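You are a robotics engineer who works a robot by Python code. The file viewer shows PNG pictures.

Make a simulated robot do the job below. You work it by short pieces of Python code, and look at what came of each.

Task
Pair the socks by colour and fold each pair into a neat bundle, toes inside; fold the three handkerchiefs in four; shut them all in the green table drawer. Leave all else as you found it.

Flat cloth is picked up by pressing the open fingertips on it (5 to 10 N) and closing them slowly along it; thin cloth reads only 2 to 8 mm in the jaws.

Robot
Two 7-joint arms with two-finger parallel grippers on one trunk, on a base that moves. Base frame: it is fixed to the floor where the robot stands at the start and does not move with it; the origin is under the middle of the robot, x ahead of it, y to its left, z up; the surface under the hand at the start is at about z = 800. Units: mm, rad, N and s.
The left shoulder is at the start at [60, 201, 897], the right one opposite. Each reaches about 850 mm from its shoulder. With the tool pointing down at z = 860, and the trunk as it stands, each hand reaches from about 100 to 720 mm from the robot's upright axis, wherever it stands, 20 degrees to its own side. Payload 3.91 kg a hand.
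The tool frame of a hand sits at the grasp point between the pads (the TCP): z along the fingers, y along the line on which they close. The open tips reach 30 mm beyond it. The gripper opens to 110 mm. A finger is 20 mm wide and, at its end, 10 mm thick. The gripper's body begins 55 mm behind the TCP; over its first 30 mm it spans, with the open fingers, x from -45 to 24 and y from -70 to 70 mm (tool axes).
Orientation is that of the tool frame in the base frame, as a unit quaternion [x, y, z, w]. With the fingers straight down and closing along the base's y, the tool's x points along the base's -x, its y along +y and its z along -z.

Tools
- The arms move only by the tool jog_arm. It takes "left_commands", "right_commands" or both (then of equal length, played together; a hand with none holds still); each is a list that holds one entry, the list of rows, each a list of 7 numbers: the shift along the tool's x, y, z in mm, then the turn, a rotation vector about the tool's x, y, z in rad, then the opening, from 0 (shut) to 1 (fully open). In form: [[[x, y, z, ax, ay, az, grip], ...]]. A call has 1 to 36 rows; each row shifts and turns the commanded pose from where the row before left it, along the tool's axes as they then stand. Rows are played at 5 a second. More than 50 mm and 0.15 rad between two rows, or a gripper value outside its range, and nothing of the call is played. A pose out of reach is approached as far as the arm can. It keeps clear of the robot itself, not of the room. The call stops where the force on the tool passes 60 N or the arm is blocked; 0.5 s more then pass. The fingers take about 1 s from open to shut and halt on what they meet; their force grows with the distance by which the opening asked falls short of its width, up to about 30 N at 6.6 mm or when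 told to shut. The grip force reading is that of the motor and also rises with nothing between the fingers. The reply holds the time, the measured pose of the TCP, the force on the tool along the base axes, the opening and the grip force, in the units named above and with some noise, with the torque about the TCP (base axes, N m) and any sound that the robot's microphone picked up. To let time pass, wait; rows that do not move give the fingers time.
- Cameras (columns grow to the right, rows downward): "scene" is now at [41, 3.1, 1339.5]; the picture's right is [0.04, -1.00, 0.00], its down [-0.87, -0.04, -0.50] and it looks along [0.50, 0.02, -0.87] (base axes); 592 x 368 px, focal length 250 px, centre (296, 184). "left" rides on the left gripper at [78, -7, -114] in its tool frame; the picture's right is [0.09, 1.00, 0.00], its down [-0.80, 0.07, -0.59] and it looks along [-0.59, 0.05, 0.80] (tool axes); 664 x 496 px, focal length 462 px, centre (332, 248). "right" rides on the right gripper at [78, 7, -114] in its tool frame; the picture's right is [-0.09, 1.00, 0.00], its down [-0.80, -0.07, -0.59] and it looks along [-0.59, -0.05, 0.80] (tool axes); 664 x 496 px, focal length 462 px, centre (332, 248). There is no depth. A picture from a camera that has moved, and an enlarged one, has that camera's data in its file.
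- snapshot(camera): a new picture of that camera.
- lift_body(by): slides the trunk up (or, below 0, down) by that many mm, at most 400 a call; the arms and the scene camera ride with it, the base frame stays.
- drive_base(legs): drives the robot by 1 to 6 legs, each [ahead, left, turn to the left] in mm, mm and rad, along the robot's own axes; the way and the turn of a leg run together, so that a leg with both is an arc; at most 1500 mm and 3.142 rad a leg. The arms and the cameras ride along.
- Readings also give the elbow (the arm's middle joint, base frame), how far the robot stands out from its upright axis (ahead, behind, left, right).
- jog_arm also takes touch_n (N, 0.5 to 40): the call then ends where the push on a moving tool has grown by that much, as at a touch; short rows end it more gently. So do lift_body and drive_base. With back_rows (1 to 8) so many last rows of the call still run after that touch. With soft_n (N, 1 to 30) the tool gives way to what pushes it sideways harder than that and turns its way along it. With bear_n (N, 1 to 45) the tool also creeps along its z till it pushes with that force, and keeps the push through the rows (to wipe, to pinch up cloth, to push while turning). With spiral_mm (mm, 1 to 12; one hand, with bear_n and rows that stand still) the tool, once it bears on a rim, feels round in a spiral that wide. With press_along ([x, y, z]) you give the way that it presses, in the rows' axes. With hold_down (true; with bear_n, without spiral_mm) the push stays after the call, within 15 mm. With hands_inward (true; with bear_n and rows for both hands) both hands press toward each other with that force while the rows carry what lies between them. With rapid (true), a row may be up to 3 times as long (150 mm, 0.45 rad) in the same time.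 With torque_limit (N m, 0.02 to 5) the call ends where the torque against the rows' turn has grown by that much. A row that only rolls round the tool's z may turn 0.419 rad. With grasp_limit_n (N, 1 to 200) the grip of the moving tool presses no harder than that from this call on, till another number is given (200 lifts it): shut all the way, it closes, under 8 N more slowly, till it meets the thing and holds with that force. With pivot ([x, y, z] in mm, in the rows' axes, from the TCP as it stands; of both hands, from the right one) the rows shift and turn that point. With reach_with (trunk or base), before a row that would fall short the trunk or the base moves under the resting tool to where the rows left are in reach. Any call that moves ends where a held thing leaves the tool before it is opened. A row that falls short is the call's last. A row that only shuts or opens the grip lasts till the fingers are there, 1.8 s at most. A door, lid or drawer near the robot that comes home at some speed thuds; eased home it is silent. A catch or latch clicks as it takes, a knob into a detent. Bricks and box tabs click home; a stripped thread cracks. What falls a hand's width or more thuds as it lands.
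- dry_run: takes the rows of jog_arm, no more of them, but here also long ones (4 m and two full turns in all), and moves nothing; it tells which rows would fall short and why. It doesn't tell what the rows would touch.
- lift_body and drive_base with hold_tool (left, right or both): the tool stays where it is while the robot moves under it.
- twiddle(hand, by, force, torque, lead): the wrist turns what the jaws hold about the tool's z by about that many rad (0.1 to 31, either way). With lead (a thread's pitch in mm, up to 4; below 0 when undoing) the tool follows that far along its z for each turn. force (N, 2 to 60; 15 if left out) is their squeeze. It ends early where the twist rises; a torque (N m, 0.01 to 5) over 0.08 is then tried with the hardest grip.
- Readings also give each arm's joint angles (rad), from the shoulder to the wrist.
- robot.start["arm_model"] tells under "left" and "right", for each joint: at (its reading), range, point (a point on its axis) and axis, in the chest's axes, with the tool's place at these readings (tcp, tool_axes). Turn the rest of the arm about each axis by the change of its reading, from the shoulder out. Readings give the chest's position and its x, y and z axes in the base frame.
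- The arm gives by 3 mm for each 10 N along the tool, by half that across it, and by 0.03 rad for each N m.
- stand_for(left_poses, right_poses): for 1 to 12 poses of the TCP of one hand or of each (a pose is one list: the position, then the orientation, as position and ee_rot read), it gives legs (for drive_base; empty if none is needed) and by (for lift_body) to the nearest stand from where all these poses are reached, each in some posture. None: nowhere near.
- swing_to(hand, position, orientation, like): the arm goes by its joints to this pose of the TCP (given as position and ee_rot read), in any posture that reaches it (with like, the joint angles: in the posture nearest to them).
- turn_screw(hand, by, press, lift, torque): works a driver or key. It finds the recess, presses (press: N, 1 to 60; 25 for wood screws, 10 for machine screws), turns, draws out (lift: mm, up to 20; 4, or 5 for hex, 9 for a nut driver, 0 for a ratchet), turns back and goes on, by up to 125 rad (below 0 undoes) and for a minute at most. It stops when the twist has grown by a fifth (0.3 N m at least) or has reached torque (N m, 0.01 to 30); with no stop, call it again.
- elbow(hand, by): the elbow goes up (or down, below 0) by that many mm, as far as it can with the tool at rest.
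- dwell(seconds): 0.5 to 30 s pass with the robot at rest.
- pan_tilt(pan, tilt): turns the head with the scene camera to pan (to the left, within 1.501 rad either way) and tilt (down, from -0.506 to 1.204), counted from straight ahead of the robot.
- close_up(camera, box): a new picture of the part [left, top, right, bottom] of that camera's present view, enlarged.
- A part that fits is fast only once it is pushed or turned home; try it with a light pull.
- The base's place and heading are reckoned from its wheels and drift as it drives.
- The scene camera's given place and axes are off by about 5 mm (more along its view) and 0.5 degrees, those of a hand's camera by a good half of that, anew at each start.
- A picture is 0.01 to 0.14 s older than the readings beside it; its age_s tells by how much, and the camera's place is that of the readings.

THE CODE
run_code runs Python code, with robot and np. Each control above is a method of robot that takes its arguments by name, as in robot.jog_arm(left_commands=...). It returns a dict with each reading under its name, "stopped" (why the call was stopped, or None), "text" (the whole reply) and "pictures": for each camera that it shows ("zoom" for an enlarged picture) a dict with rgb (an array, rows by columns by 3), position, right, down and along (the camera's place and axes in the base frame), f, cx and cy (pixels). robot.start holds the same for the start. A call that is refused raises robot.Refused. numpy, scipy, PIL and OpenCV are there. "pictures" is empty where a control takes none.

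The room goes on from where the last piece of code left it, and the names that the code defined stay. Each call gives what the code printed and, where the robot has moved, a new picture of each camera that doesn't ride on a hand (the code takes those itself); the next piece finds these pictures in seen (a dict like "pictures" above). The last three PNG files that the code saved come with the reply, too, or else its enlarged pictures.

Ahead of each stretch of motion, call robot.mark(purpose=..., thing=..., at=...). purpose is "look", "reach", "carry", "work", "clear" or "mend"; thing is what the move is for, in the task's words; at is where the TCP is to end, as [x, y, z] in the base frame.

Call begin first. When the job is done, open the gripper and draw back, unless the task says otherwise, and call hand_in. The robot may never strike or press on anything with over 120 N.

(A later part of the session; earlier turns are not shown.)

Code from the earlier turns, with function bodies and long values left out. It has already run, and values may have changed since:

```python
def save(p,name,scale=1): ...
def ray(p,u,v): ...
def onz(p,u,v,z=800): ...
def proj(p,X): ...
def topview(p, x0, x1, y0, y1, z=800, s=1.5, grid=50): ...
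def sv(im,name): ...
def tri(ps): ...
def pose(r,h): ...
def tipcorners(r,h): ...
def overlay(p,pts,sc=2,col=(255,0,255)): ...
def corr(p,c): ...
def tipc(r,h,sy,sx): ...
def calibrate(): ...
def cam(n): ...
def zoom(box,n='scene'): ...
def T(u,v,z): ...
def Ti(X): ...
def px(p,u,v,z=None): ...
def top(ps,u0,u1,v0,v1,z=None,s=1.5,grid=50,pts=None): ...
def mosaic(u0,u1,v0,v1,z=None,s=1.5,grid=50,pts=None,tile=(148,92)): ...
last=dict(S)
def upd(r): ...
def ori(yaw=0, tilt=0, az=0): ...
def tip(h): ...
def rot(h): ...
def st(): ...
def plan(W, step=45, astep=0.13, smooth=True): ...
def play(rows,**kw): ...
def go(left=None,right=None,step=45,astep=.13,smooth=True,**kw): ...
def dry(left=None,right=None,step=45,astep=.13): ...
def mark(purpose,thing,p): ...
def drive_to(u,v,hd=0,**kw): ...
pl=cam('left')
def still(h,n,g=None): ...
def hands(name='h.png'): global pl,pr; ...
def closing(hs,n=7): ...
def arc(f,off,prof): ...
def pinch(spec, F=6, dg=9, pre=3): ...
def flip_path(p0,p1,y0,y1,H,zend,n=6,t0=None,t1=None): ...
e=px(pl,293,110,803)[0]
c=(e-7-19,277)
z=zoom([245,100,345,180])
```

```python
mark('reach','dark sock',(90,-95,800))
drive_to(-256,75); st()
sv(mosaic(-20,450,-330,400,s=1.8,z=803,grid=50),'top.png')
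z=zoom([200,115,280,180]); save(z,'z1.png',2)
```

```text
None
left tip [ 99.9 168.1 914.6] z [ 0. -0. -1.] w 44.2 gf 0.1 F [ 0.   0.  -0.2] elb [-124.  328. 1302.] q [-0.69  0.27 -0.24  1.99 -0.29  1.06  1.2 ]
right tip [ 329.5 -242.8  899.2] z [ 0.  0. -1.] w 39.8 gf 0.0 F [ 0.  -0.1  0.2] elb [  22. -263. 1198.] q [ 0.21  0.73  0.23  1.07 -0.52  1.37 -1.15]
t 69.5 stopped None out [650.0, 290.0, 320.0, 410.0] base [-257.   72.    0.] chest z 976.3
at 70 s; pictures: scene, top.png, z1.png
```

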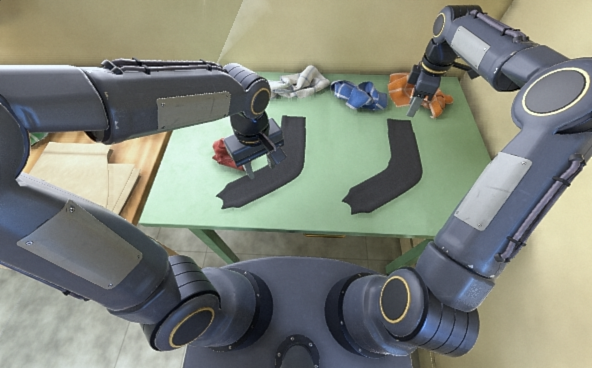

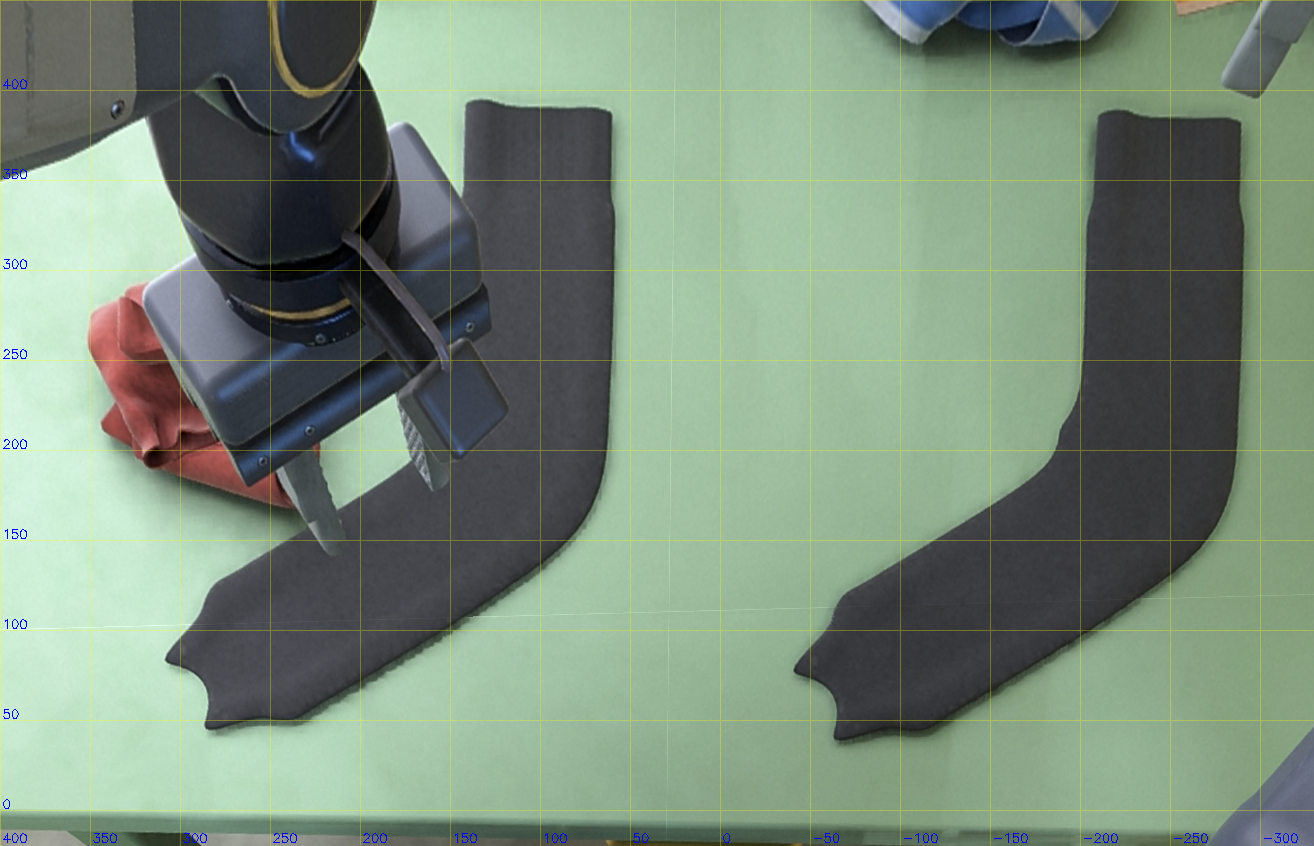

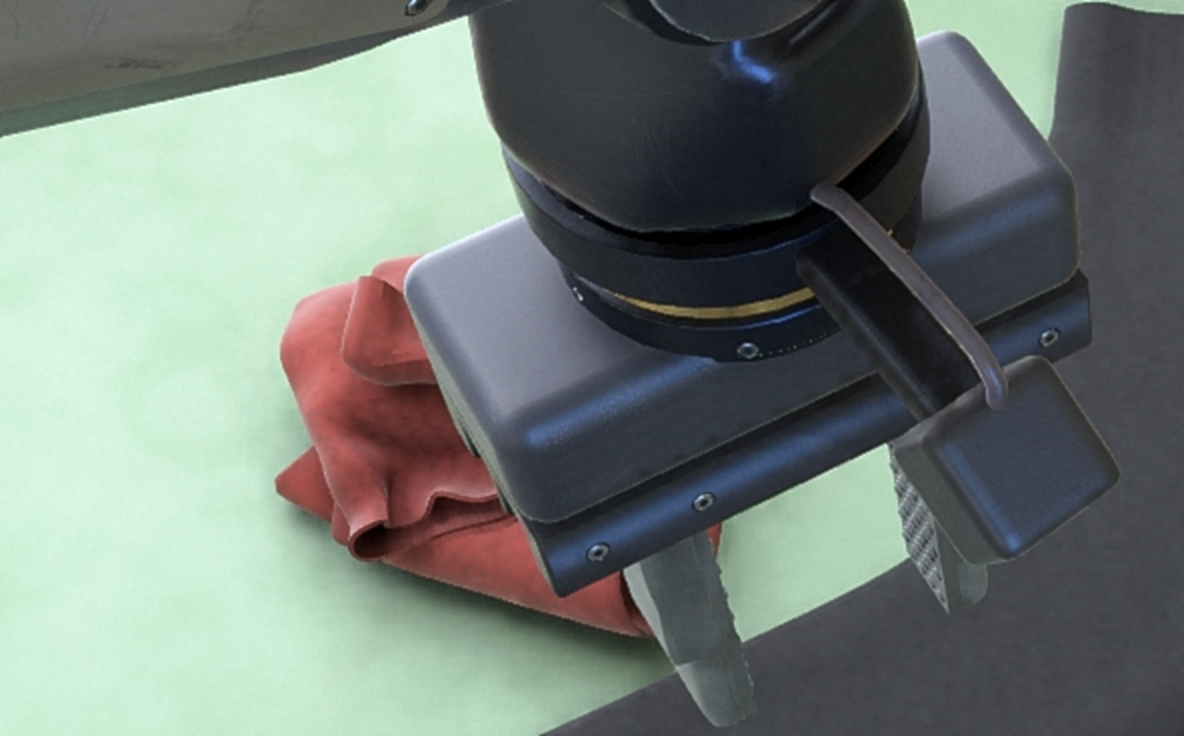

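```python
fd=np.array([.555,-.832]); cL=np.array([59,-52])+fd*37; cR=np.array([352,-249])
mark('reach','dark sock',(*cL,803))
go(left=[((85,-40,865),ori(34),44),((*cL,825),None,None),((*cL,806),None,None)],right=[((348,-248,860),ori(90),44),((*cR,825),None,None),((*cR,806),None,None)])
hands('h0.png')
mark('work','dark sock',(*(cL+19*fd),803))
pinch({'left':-1,'right':1},dg=8); st(); hands()
gL=tip('left'); gR=tip('right')
```

```text
left tip [ 90.  -98.1 803.1] z [ 0. -0. -1.] w 4.1 gf 4.9 F [-0.8  1.6  6.8] elb [ -39.  114. 1231.] q [-0.98  0.99 -0.1   1.53 -0.16  0.9   1.63]
right tip [ 333.1 -247.6  802.5] z [ 0.01  0.   -1.  ] w 5.0 gf 4.3 F [-0.4  0.1  6.5] elb [  45. -278. 1161.] q [ 0.3   0.85  0.26  1.16 -0.59  1.16 -1.46]
t 74.7 stopped None out [650.0, 290.0, 300.0, 420.0] base [-257.   72.    0.] chest z 976.4
at 75 s; pictures: scene, h0.png, h.png
```

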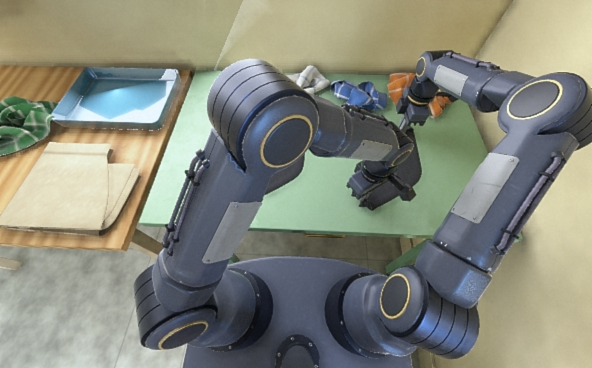

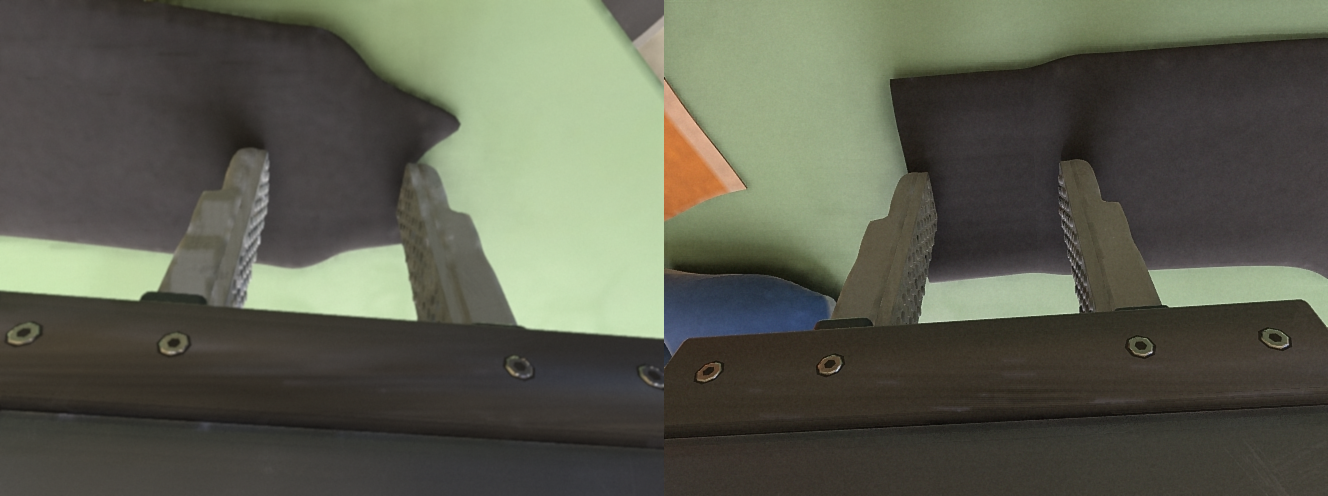

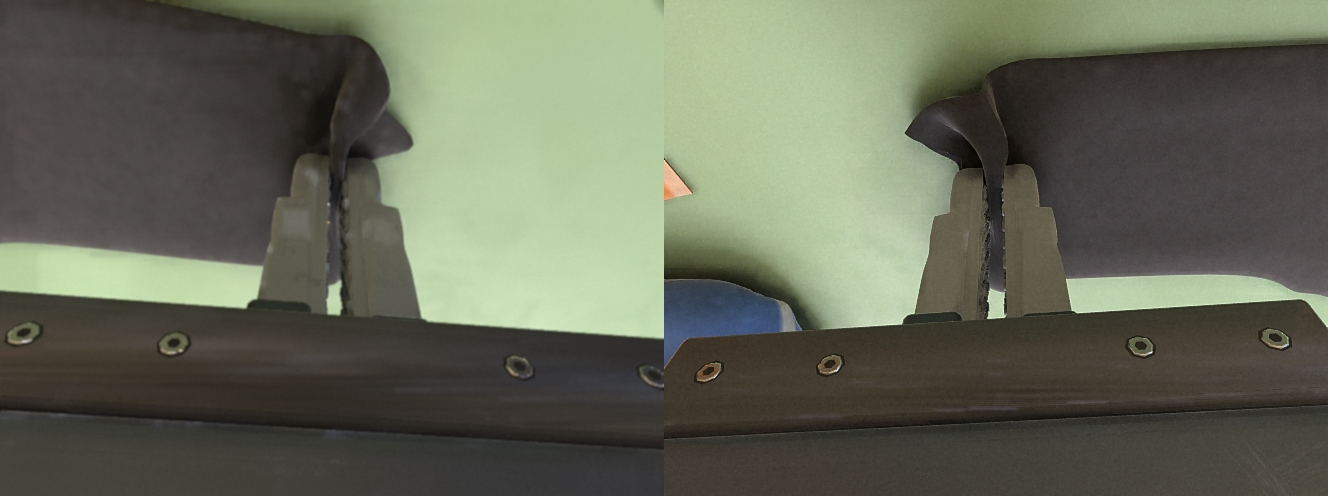

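```python
fL=gL[:2]+[5,349]; fR=gR[:2]+[5.5,349]
off=np.array([-36,-62])
mark('carry','dark sock',(*fL,809))
go(left=[((*(gL[:2]+[-8,-6]),865),None,None),((*(gL[:2]+[-20,60]),925),None,None),((*(fL+off),930),None,None)],
   right=[((*(gR[:2]+[-8,-6]),865),None,None),((*(gR[:2]+[-20,60]),925),None,None),((*(fR+off),930),None,None)],step=38)
st(); hands()
z=zoom([190,90,370,220]); save(z,'z1.png',2)
```

```text
left tip [ 61.1 188.4 930. ] z [ 0. -0. -1.] w 4.1 gf 4.4 F [ 0.   0.  -0.1] elb [-165.  360. 1301.] q [-0.76  0.12 -0.26  2.09 -0.31  1.12  1.25]
right tip [302.6  39.8 927.1] z [-0.  0. -1.] w 3.2 gf 29.6 F [ 0.2  0.1 -0.2] elb [  51. -142. 1207.] q [-0.28  0.86  0.3   1.08 -0.54  1.43 -0.94]
t 78.1 stopped None out [620.0, 290.0, 360.0, 290.0] base [-257.   72.    0.] chest z 976.3
at 78 s; pictures: scene, h.png, z1.png
```

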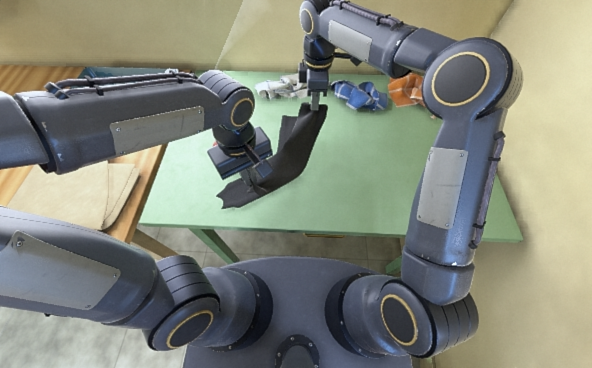

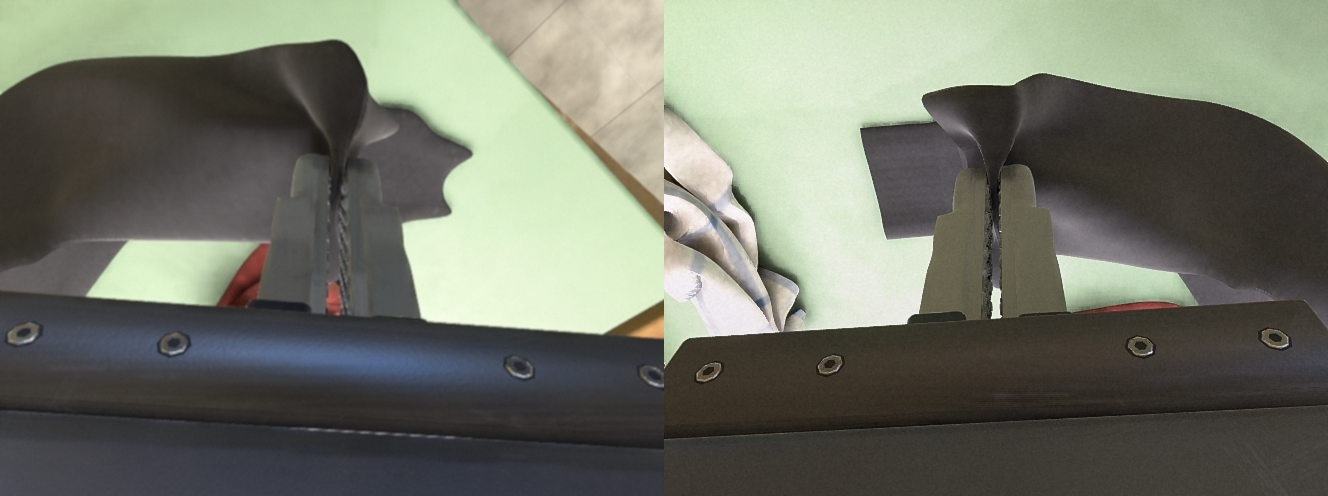

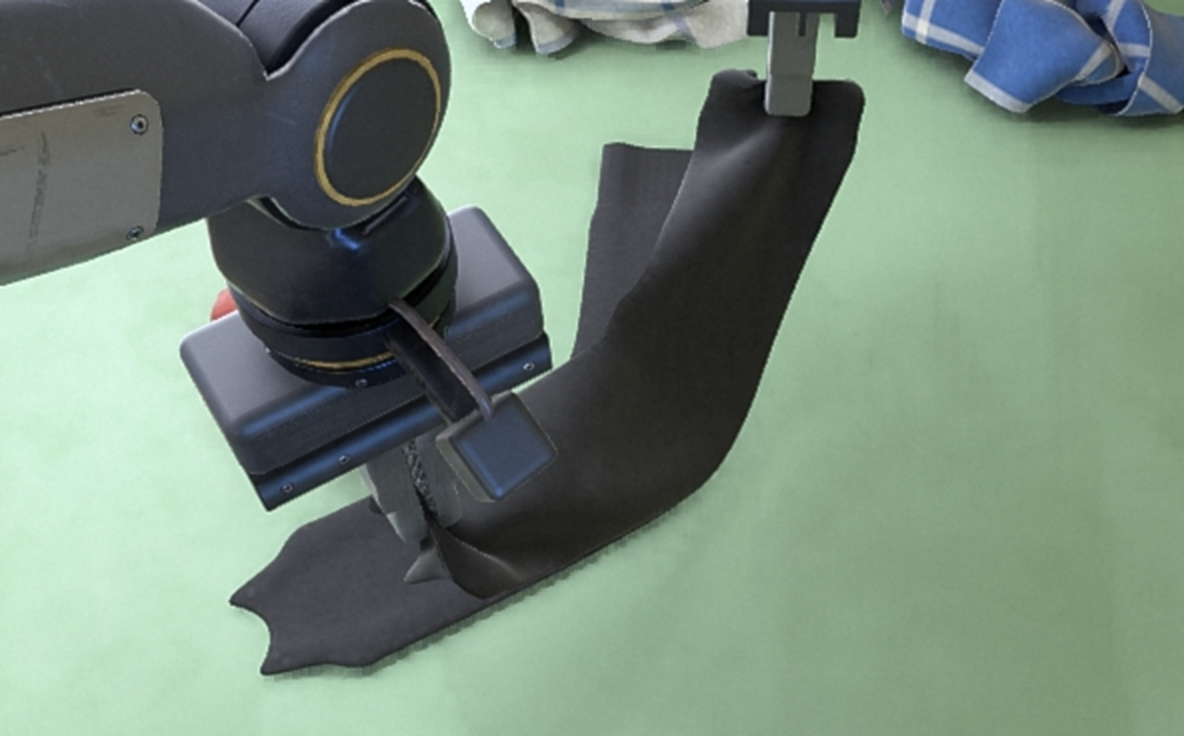

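```python
prof=[(1,900),(.6,877),(.2,843),(0,809)]
go(left=arc(fL,off,prof),right=arc(fR,off,prof),step=22)
st(); hands()
sv(mosaic(-20,450,-50,400,s=2.2,z=805,grid=50),'top.png')
```

```text
left tip [ 94.7 250.8 808.1] z [ 0. -0. -1.] w 4.1 gf 4.9 F [-0.1 -0.1  0.4] elb [ -84.  326. 1291.] q [-0.47  0.38 -0.38  2.2  -0.35  0.65  1.  ]
right tip [338.9 101.  808.9] z [ 0.  0. -1.] w 3.2 gf 29.8 F [0.  0.1 0.3] elb [ 100.  -83. 1131.] q [-0.32  1.18  0.26  0.9  -0.58  1.29 -0.91]
t 80.5 stopped None out [650.0, 290.0, 320.0, 290.0] base [-257.   72.    0.] chest z 976.4
at 80 s; pictures: scene, h.png, top.png
```

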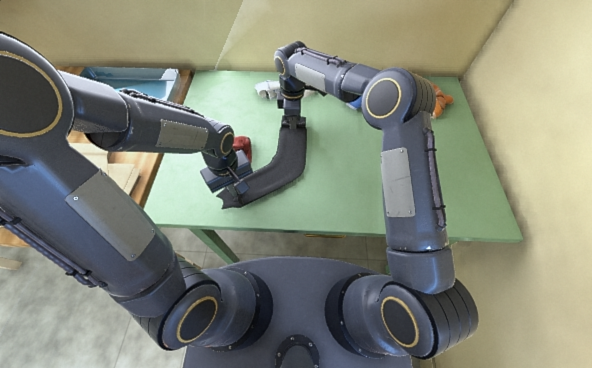

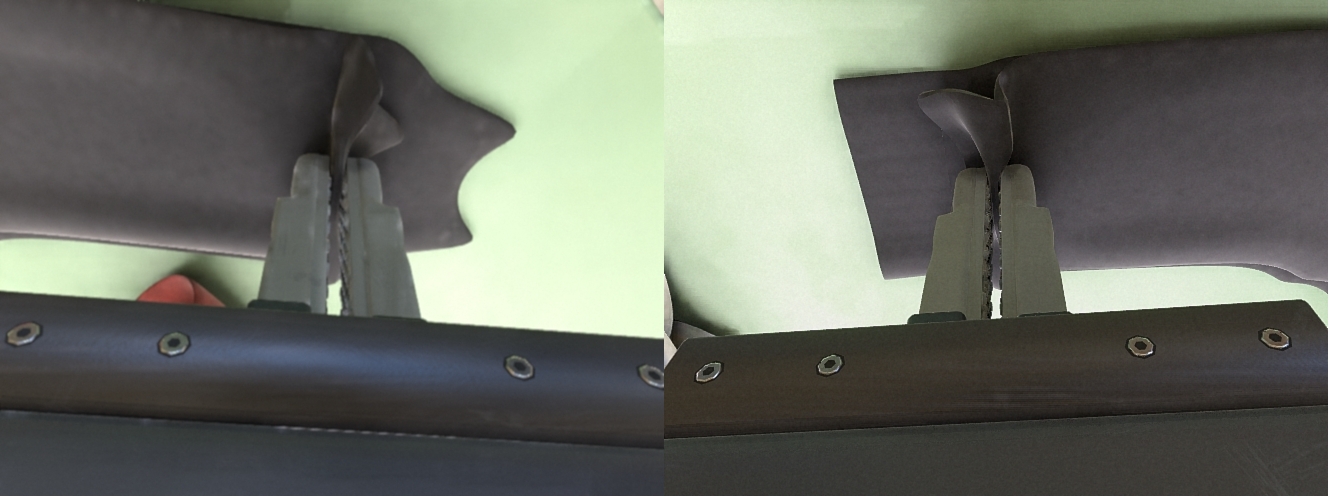

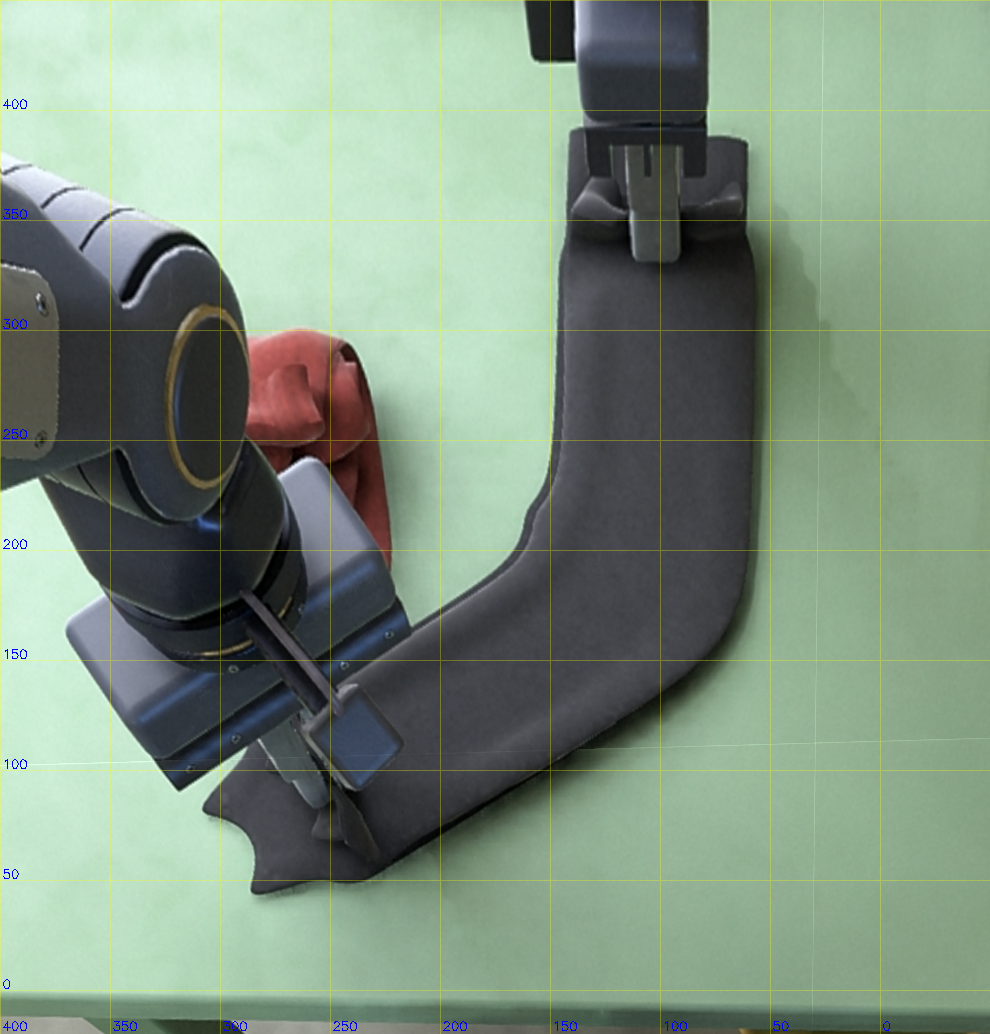

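```python
def unpinch(spec,w1,F=2,n=4,pre=2):
    rows={}
    for h,s in spec.items():
        w0=last[h+'_grip_width']; gs=np.linspace(w0,w1,n+1)[1:]; prev=w0; rr=still(h,pre)
        for g in gs: rr.append([0,float(-s*(g-prev)/2),0,0,0,0,float(g/110)]); prev=g
        rows[h]=rr+still(h,1,w1)
    return play(rows,bear_n=F)
mark('clear','dark sock',(358,101,850))
unpinch({'left':-1,'right':1},44,F=2); st(); hands('h0.png')
cL=np.array([64,297])+fd*58
mark('reach','dark socks',(*cL,805))
go(left=[((*tip('left')[:2],822),None,None,2),((*cL,822),None,66,2),((*cL,809),None,None,2)],right=[((*tip('right')[:2],850),None,None),((350,20,880),None,None),((335,-60,880),None,None)])
st(); hands()
sv(mosaic(-20,450,-50,400,s=2.2,z=805,grid=50),'top.png')
```

```text
left tip [ 83.3 267.7 806.9] z [ 0.   -0.01 -1.  ] w 44.3 gf 0.3 F [-0.1 -0.4  0.2] elb [ -94.  336. 1293.] q [-0.44  0.34 -0.4   2.24 -0.37  0.64  0.96]
right tip [359.4 100.9 805.8] z [-0. -0. -1.] w 44.2 gf 0.2 F [-0.3  0.3  0.5] elb [ 108.  -72. 1110.] q [-0.32  1.25  0.26  0.75 -0.58  1.35 -0.96]
t 82.3 stopped None out [670.0, 290.0, 320.0, 290.0] base [-257.   72.    0.] chest z 976.4
left tip [ 96.4 248.2 809.1] z [-0.  0. -1.] w 66.4 gf 0.0 F [ 0.   0.  -0.1] elb [ -82.  324. 1291.] q [-0.47  0.39 -0.37  2.19 -0.35  0.66  1.  ]
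right tip [334.7 -60.4 880.1] z [-0.  0. -1.] w 44.2 gf 0.1 F [0.  0.4 0.2] elb [  58. -188. 1191.] q [-0.09  0.86  0.26  1.11 -0.55  1.33 -1.14]
t 84.2 stopped None out [650.0, 290.0, 310.0, 330.0] base [-257.   72.    0.] chest z 976.3
at 84 s; pictures: scene, h0.png, h.png, top.png
```

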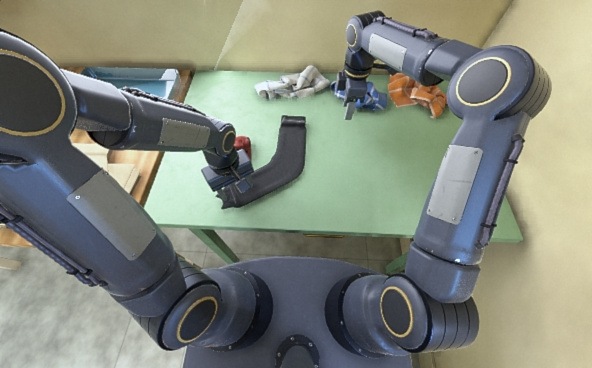

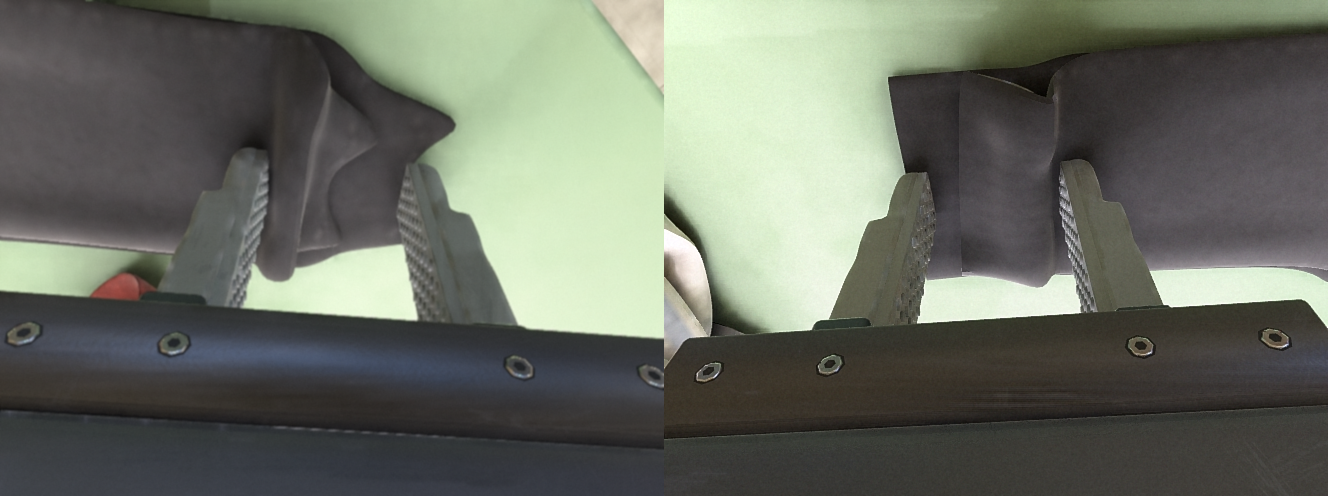

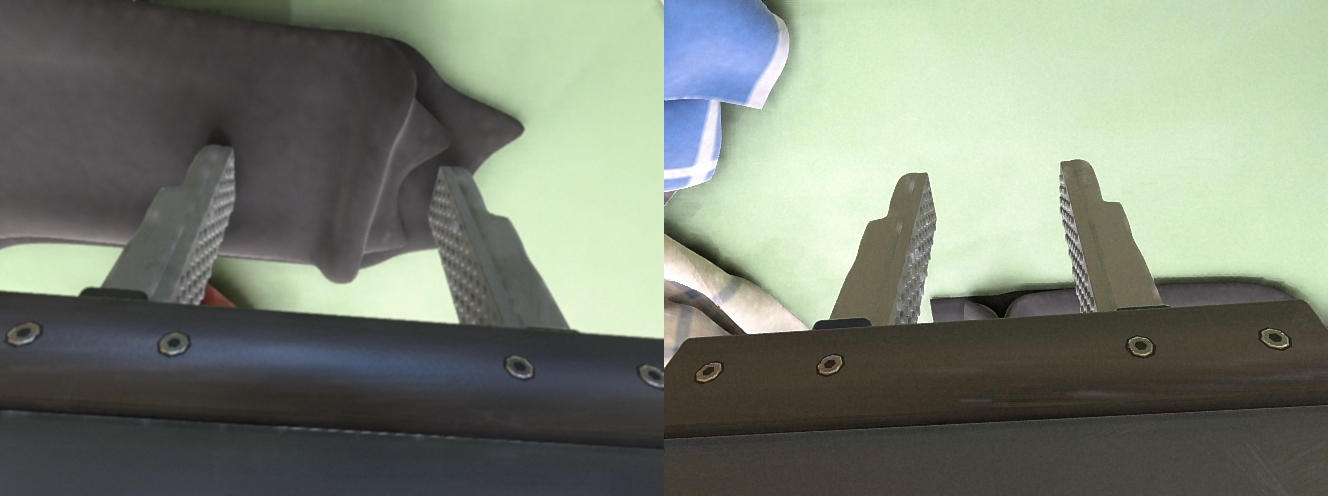

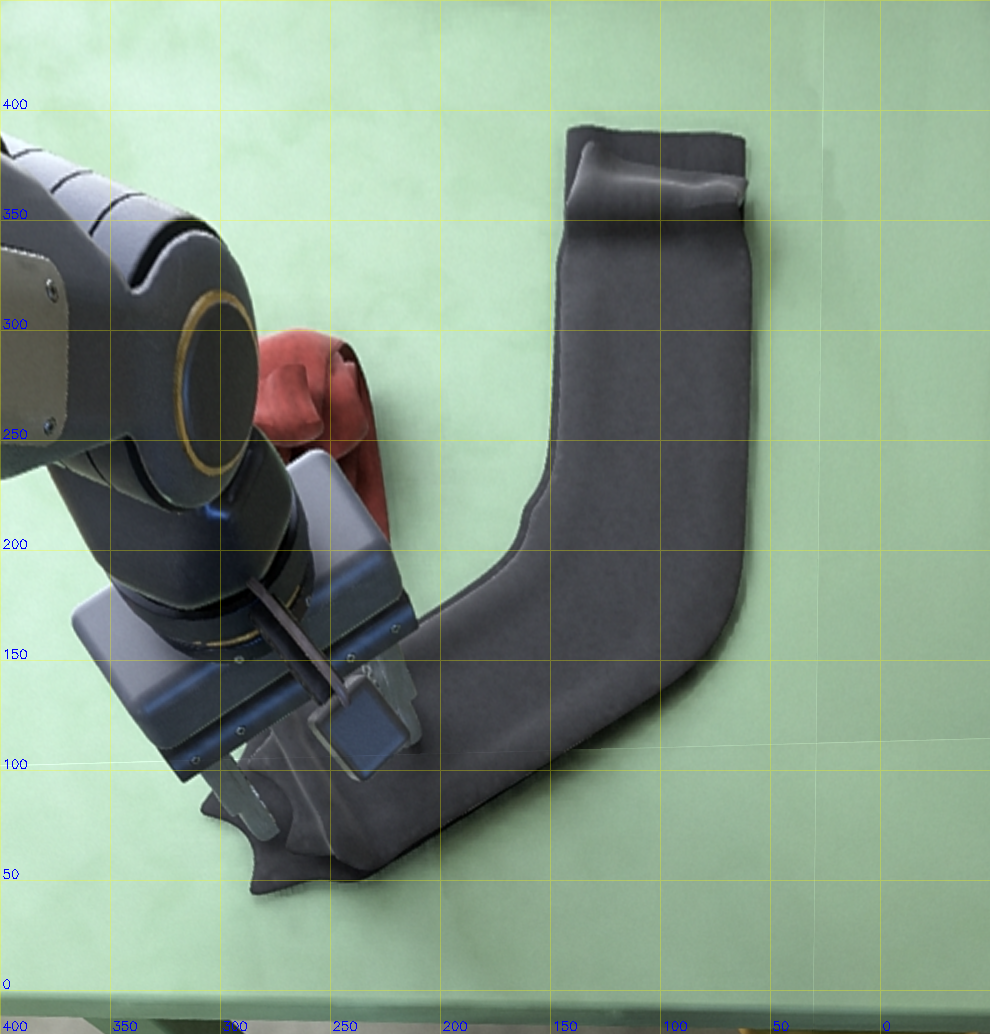

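```python
mark('work','dark socks',(*(cL+30*fd),805))
go(left=[((*(cL+2*fd),805),ori(34,2,-56),None,2)])
pinch({'left':-1},dg=9); st(); hands()
```

```text
left tip [113.8 223.3 804.2] z [ 0.02 -0.03 -1.  ] w 6.2 gf 15.9 F [-0.6  1.5  5. ] elb [ -67.  313. 1286.] q [-0.48  0.44 -0.34  2.15 -0.3   0.62  1.01]
right tip [334.6 -60.1 879.4] z [-0. -0. -1.] w 44.2 gf 0.0 F [0.2 0.  0. ] elb [  59. -187. 1191.] q [-0.09  0.86  0.26  1.11 -0.55  1.33 -1.14]
t 87.4 stopped None out [650.0, 290.0, 300.0, 330.0] base [-257.   72.    0.] chest z 976.4
at 88 s; pictures: scene, h.png
```

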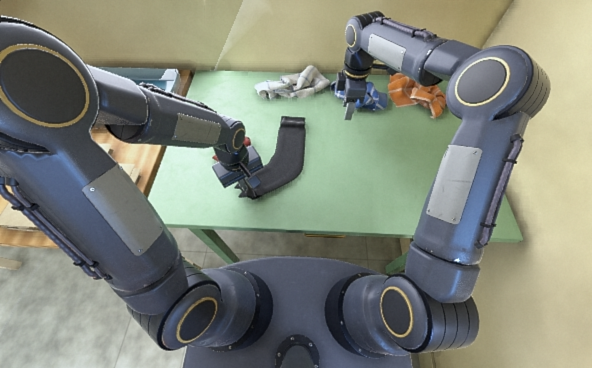

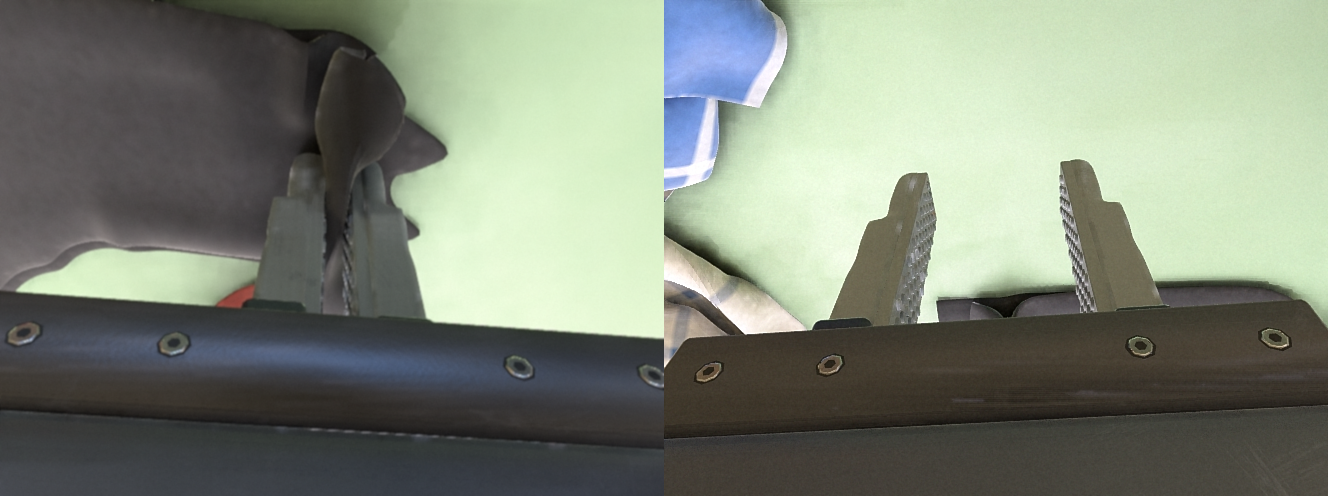

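```python
mark('work','dark socks',(292,103,818))
W=flip_path(tip('left'),(322,102),34,90,112,818)
go(left=W[:3],step=25)
z=zoom([200,100,340,215]); save(z,'z1.png',2)
go(left=W[3:],step=25)
st(); hands()
sv(mosaic(80,450,-20,300,s=2.6,z=810,grid=50),'top.png')
```

```text
left tip [322.4 102.9 817.5] z [ 0.  0. -1.] w 5.5 gf 29.8 F [-0.2  0.3  0.5] elb [  51.  186. 1191.] q [-0.56  1.03 -0.42  1.14  0.03  1.11  1.87]
right tip [334.7 -60.6 879.6] z [-0. -0. -1.] w 44.2 gf 0.0 F [ 0.3  0.1 -0.1] elb [  58. -188. 1192.] q [-0.09  0.86  0.26  1.11 -0.55  1.33 -1.14]
t 92.4 stopped None out [650.0, 290.0, 300.0, 330.0] base [-257.   72.    0.] chest z 976.4
at 93 s; pictures: scene, z1.png, h.png, top.png
```

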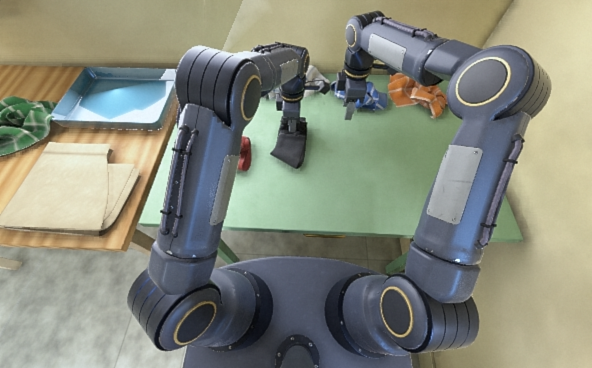

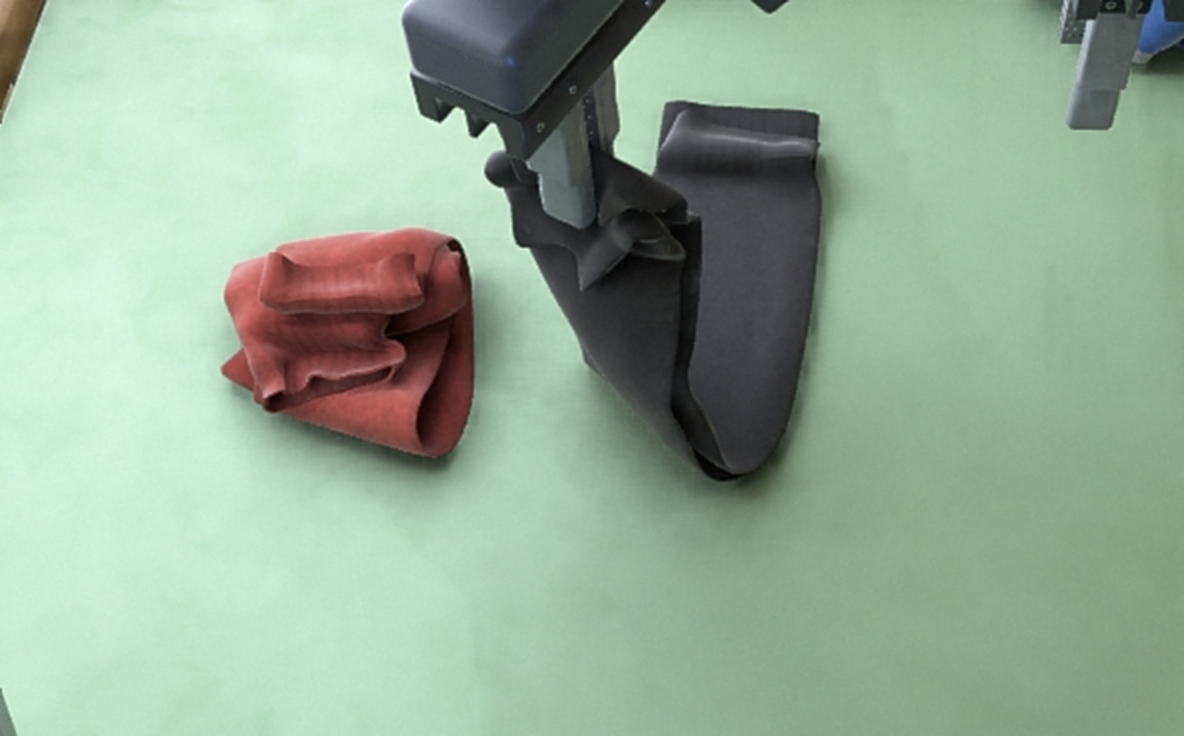

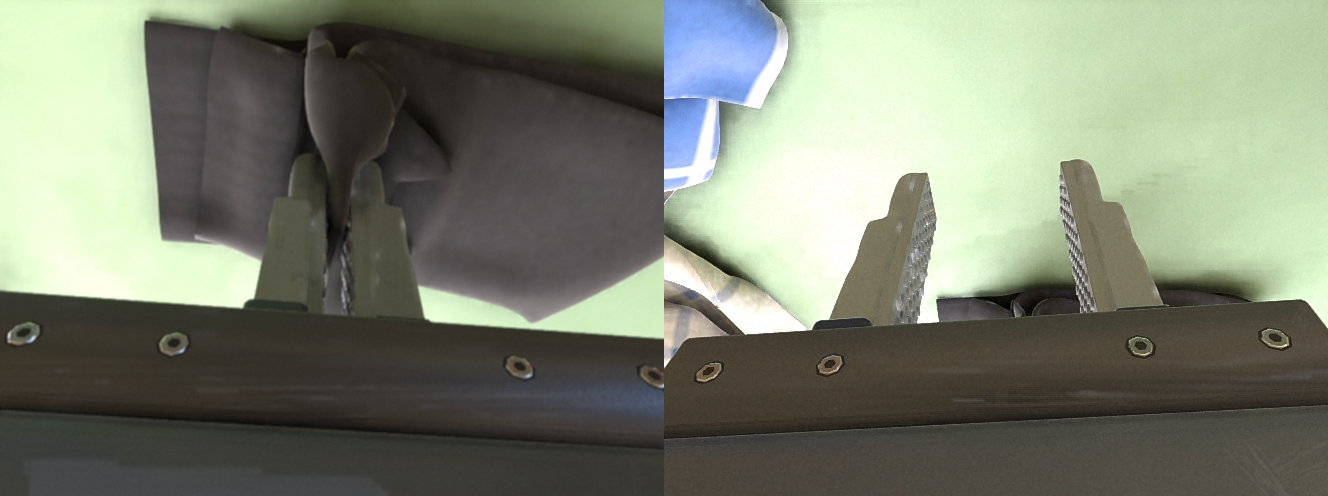

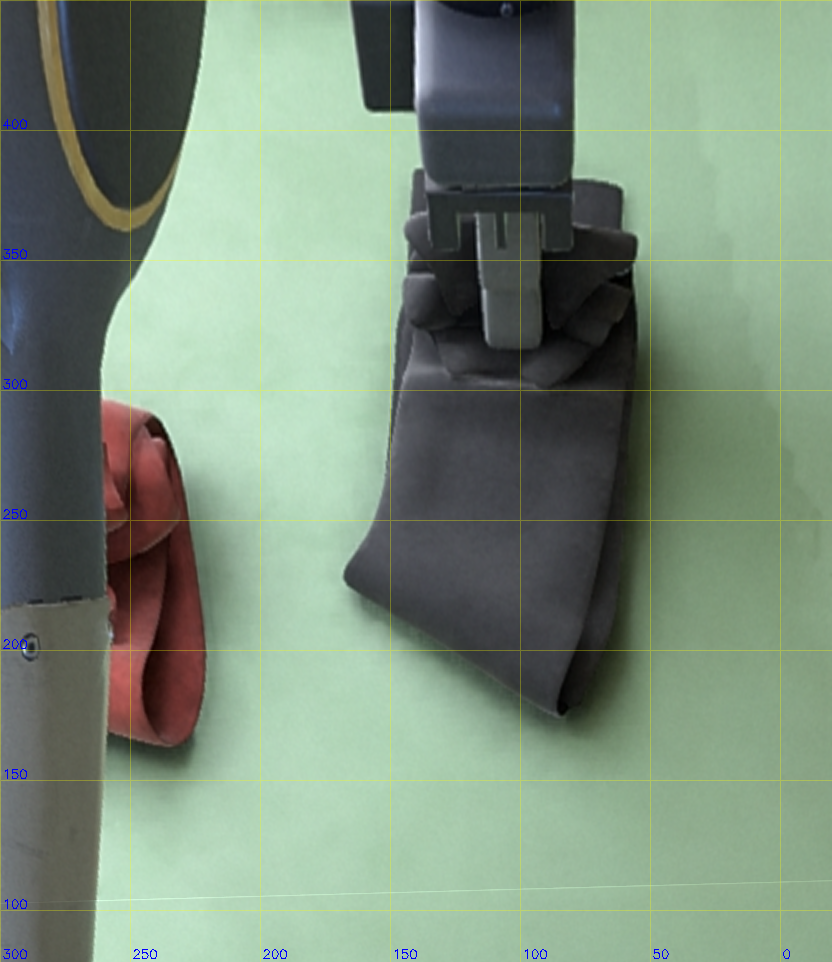

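```python
go(left=[((310,103,836),None,None),((286,103,834),None,None),((278,103,822),None,None)],step=14)
hands('h0.png')
mark('reach','dark socks',(355,101,830))
go(left=[((276,103,826),None,28,2),((256,103,834),None,None,2),((256,103,872),None,None,2),((310,102,880),None,None),((352,101,855),None,50)],step=30)
st(); hands()
sv(mosaic(80,450,-20,300,s=2.6,z=810,grid=50),'top.png')
```

```text
left tip [352.1 100.9 855.6] z [-0.  0. -1.] w 50.5 gf 0.0 F [ 0.  -0.2 -0.2] elb [  61.  185. 1179.] q [-0.53  1.08 -0.43  0.92  0.04  1.29  1.86]
right tip [334.7 -60.6 879.5] z [-0. -0. -1.] w 44.2 gf 0.1 F [0.1 0.  0.3] elb [  58. -188. 1192.] q [-0.09  0.86  0.26  1.11 -0.55  1.33 -1.14]
t 97.2 stopped None out [660.0, 290.0, 300.0, 330.0] base [-257.   72.    0.] chest z 976.4
at 97 s; pictures: scene, h0.png, h.png, top.png
```

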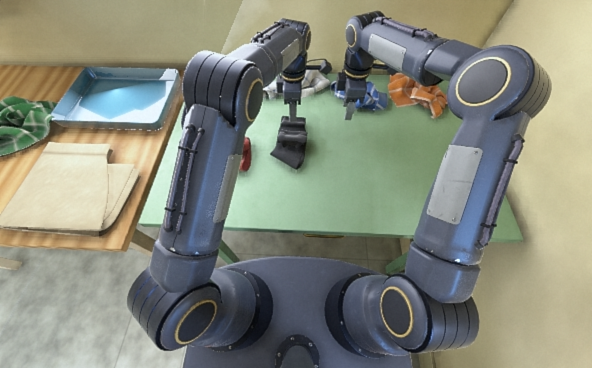

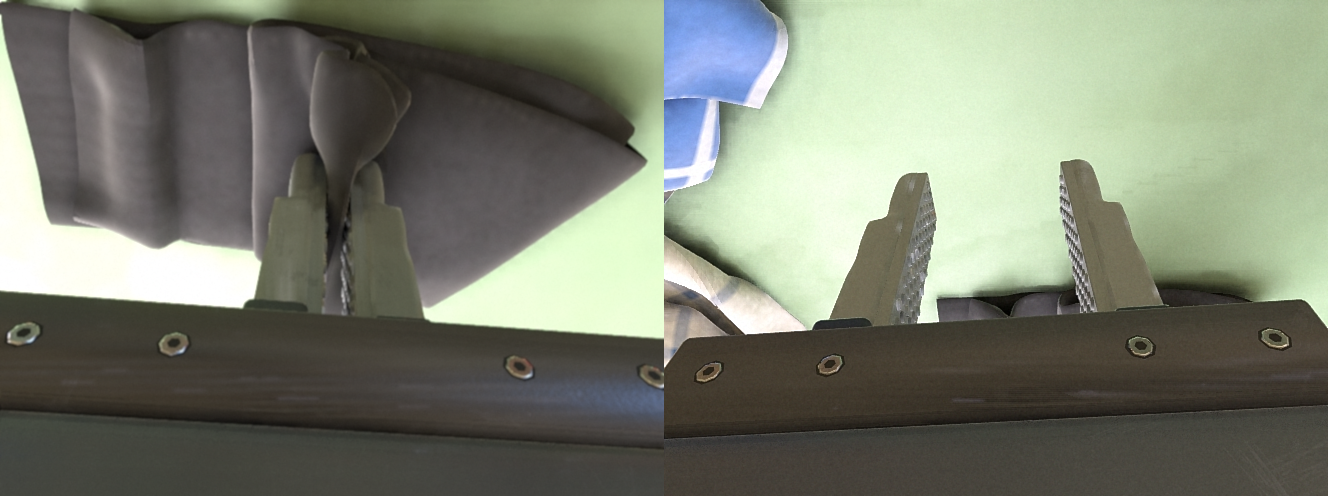

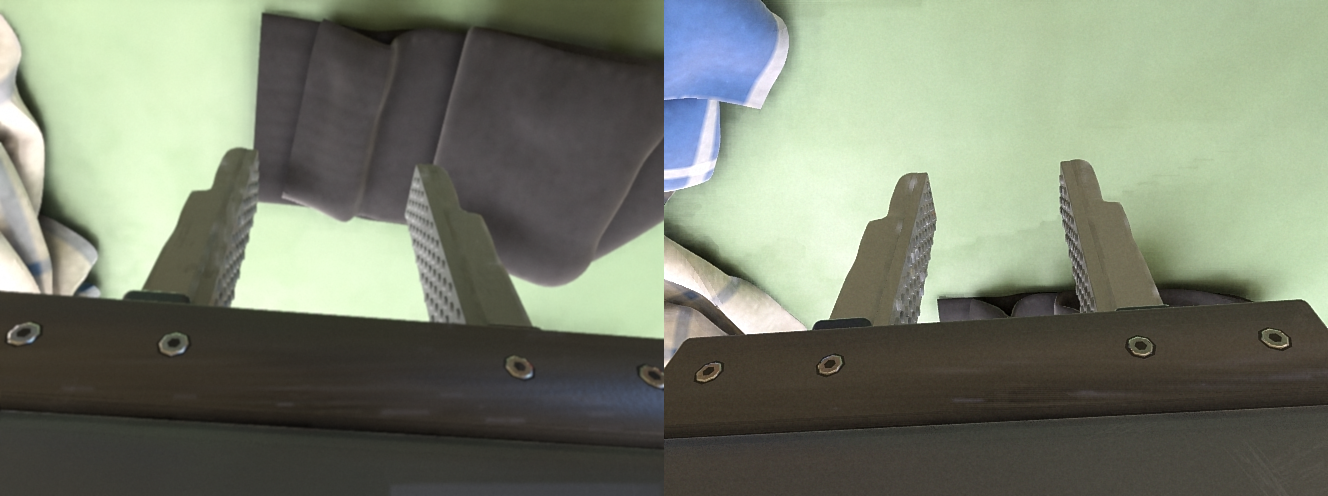

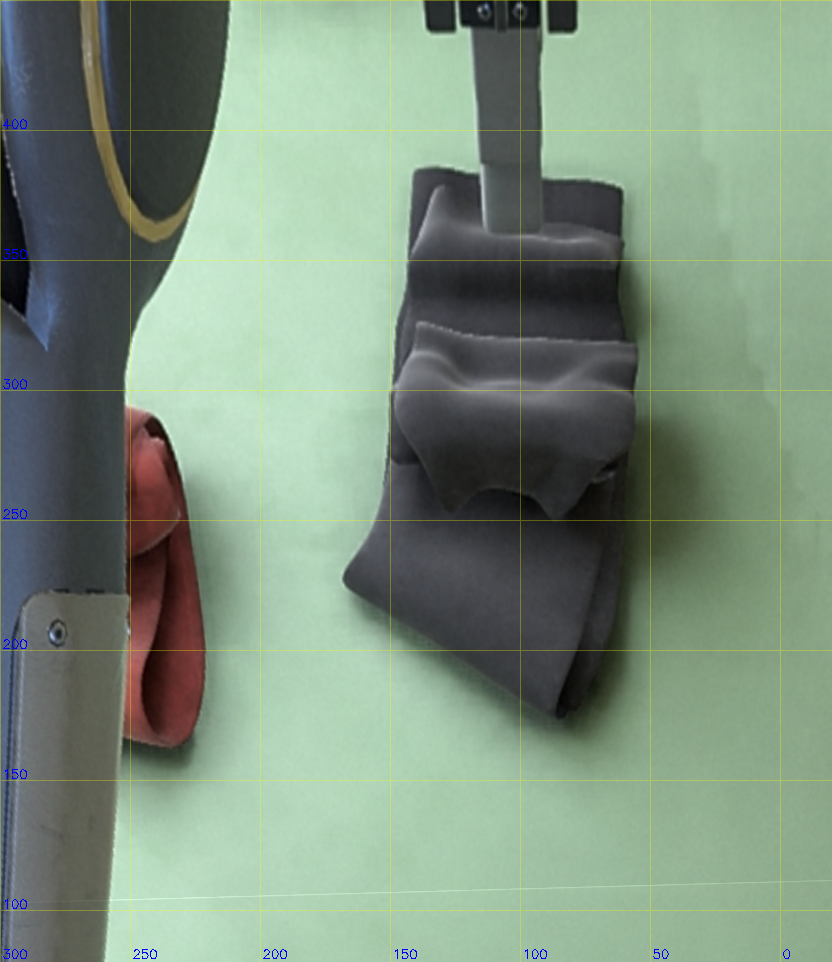

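```python
z=zoom([255,112,345,172]); im=np.clip((z['rgb'].astype(float)/255)**0.6*255,0,255).astype(np.uint8); z2_=dict(z,rgb=im); save(z2_,'z1.png',2)
print([px(pl,*uv,z=zz).round() for uv,zz in[((257,110),803),((303,110),808),((380,120),825),((455,95),825),((470,28),820)]])
```

```text
[array([384.,  99., 803.]), array([365.,  95., 808.]), array([335.,  90., 825.]), array([309.,  78., 825.]), array([309.,  56., 820.])]
at 97 s; pictures: z1.png
```

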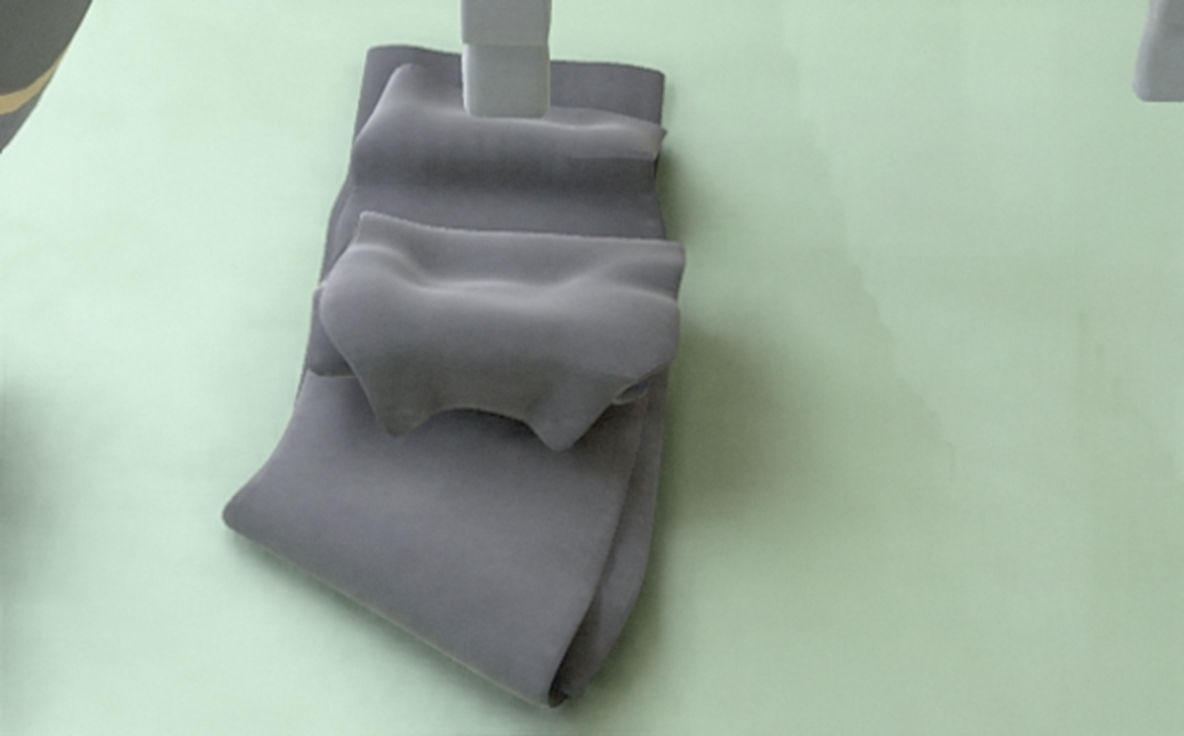

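```python
go(left=[((354,100,828),ori(90,2.5,180),44),((354,100,805),None,None)],step=20)
mark('work','dark socks',(232,102,842))
pinch({'left':1},dg=8,F=7); st(); hands('h0.png')
go(left=[((331,100,826),ori(90),None),((315,101,854),None,None),((285,102,872),None,None)],step=18)
st(); hands(); z=zoom([255,105,345,172]); save(z,'z1.png',2)
```

```text
left tip [335.6  99.5 804.5] z [-0.04 -0.01 -1.  ] w 6.2 gf 13.8 F [ 1.6 -0.5  6.9] elb [  68.  183. 1168.] q [-0.51  1.11 -0.41  1.02  0.06  1.19  1.85]
right tip [334.6 -60.7 879.6] z [-0. -0. -1.] w 44.2 gf 0.0 F [0.3 0.1 0.1] elb [  58. -188. 1192.] q [-0.09  0.86  0.26  1.11 -0.55  1.33 -1.14]
t 100.7 stopped None out [650.0, 290.0, 300.0, 330.0] base [-257.   72.    0.] chest z 976.4
left tip [284.1 101.8 868.7] z [-0. -0. -1.] w 6.0 gf 13.2 F [ 0.1 -0.1 -0.2] elb [  11.  195. 1232.] q [-0.65  0.88 -0.46  1.28  0.02  1.15  1.9 ]
right tip [334.6 -60.7 879.6] z [-0.01 -0.   -1.  ] w 44.2 gf 0.1 F [0.1 0.3 0. ] elb [  58. -188. 1191.] q [-0.09  0.86  0.26  1.11 -0.55  1.33 -1.14]
t 102.4 stopped None out [650.0, 290.0, 300.0, 330.0] base [-257.   72.    0.] chest z 976.3
at 103 s; pictures: scene, h0.png, h.png, z1.png
```

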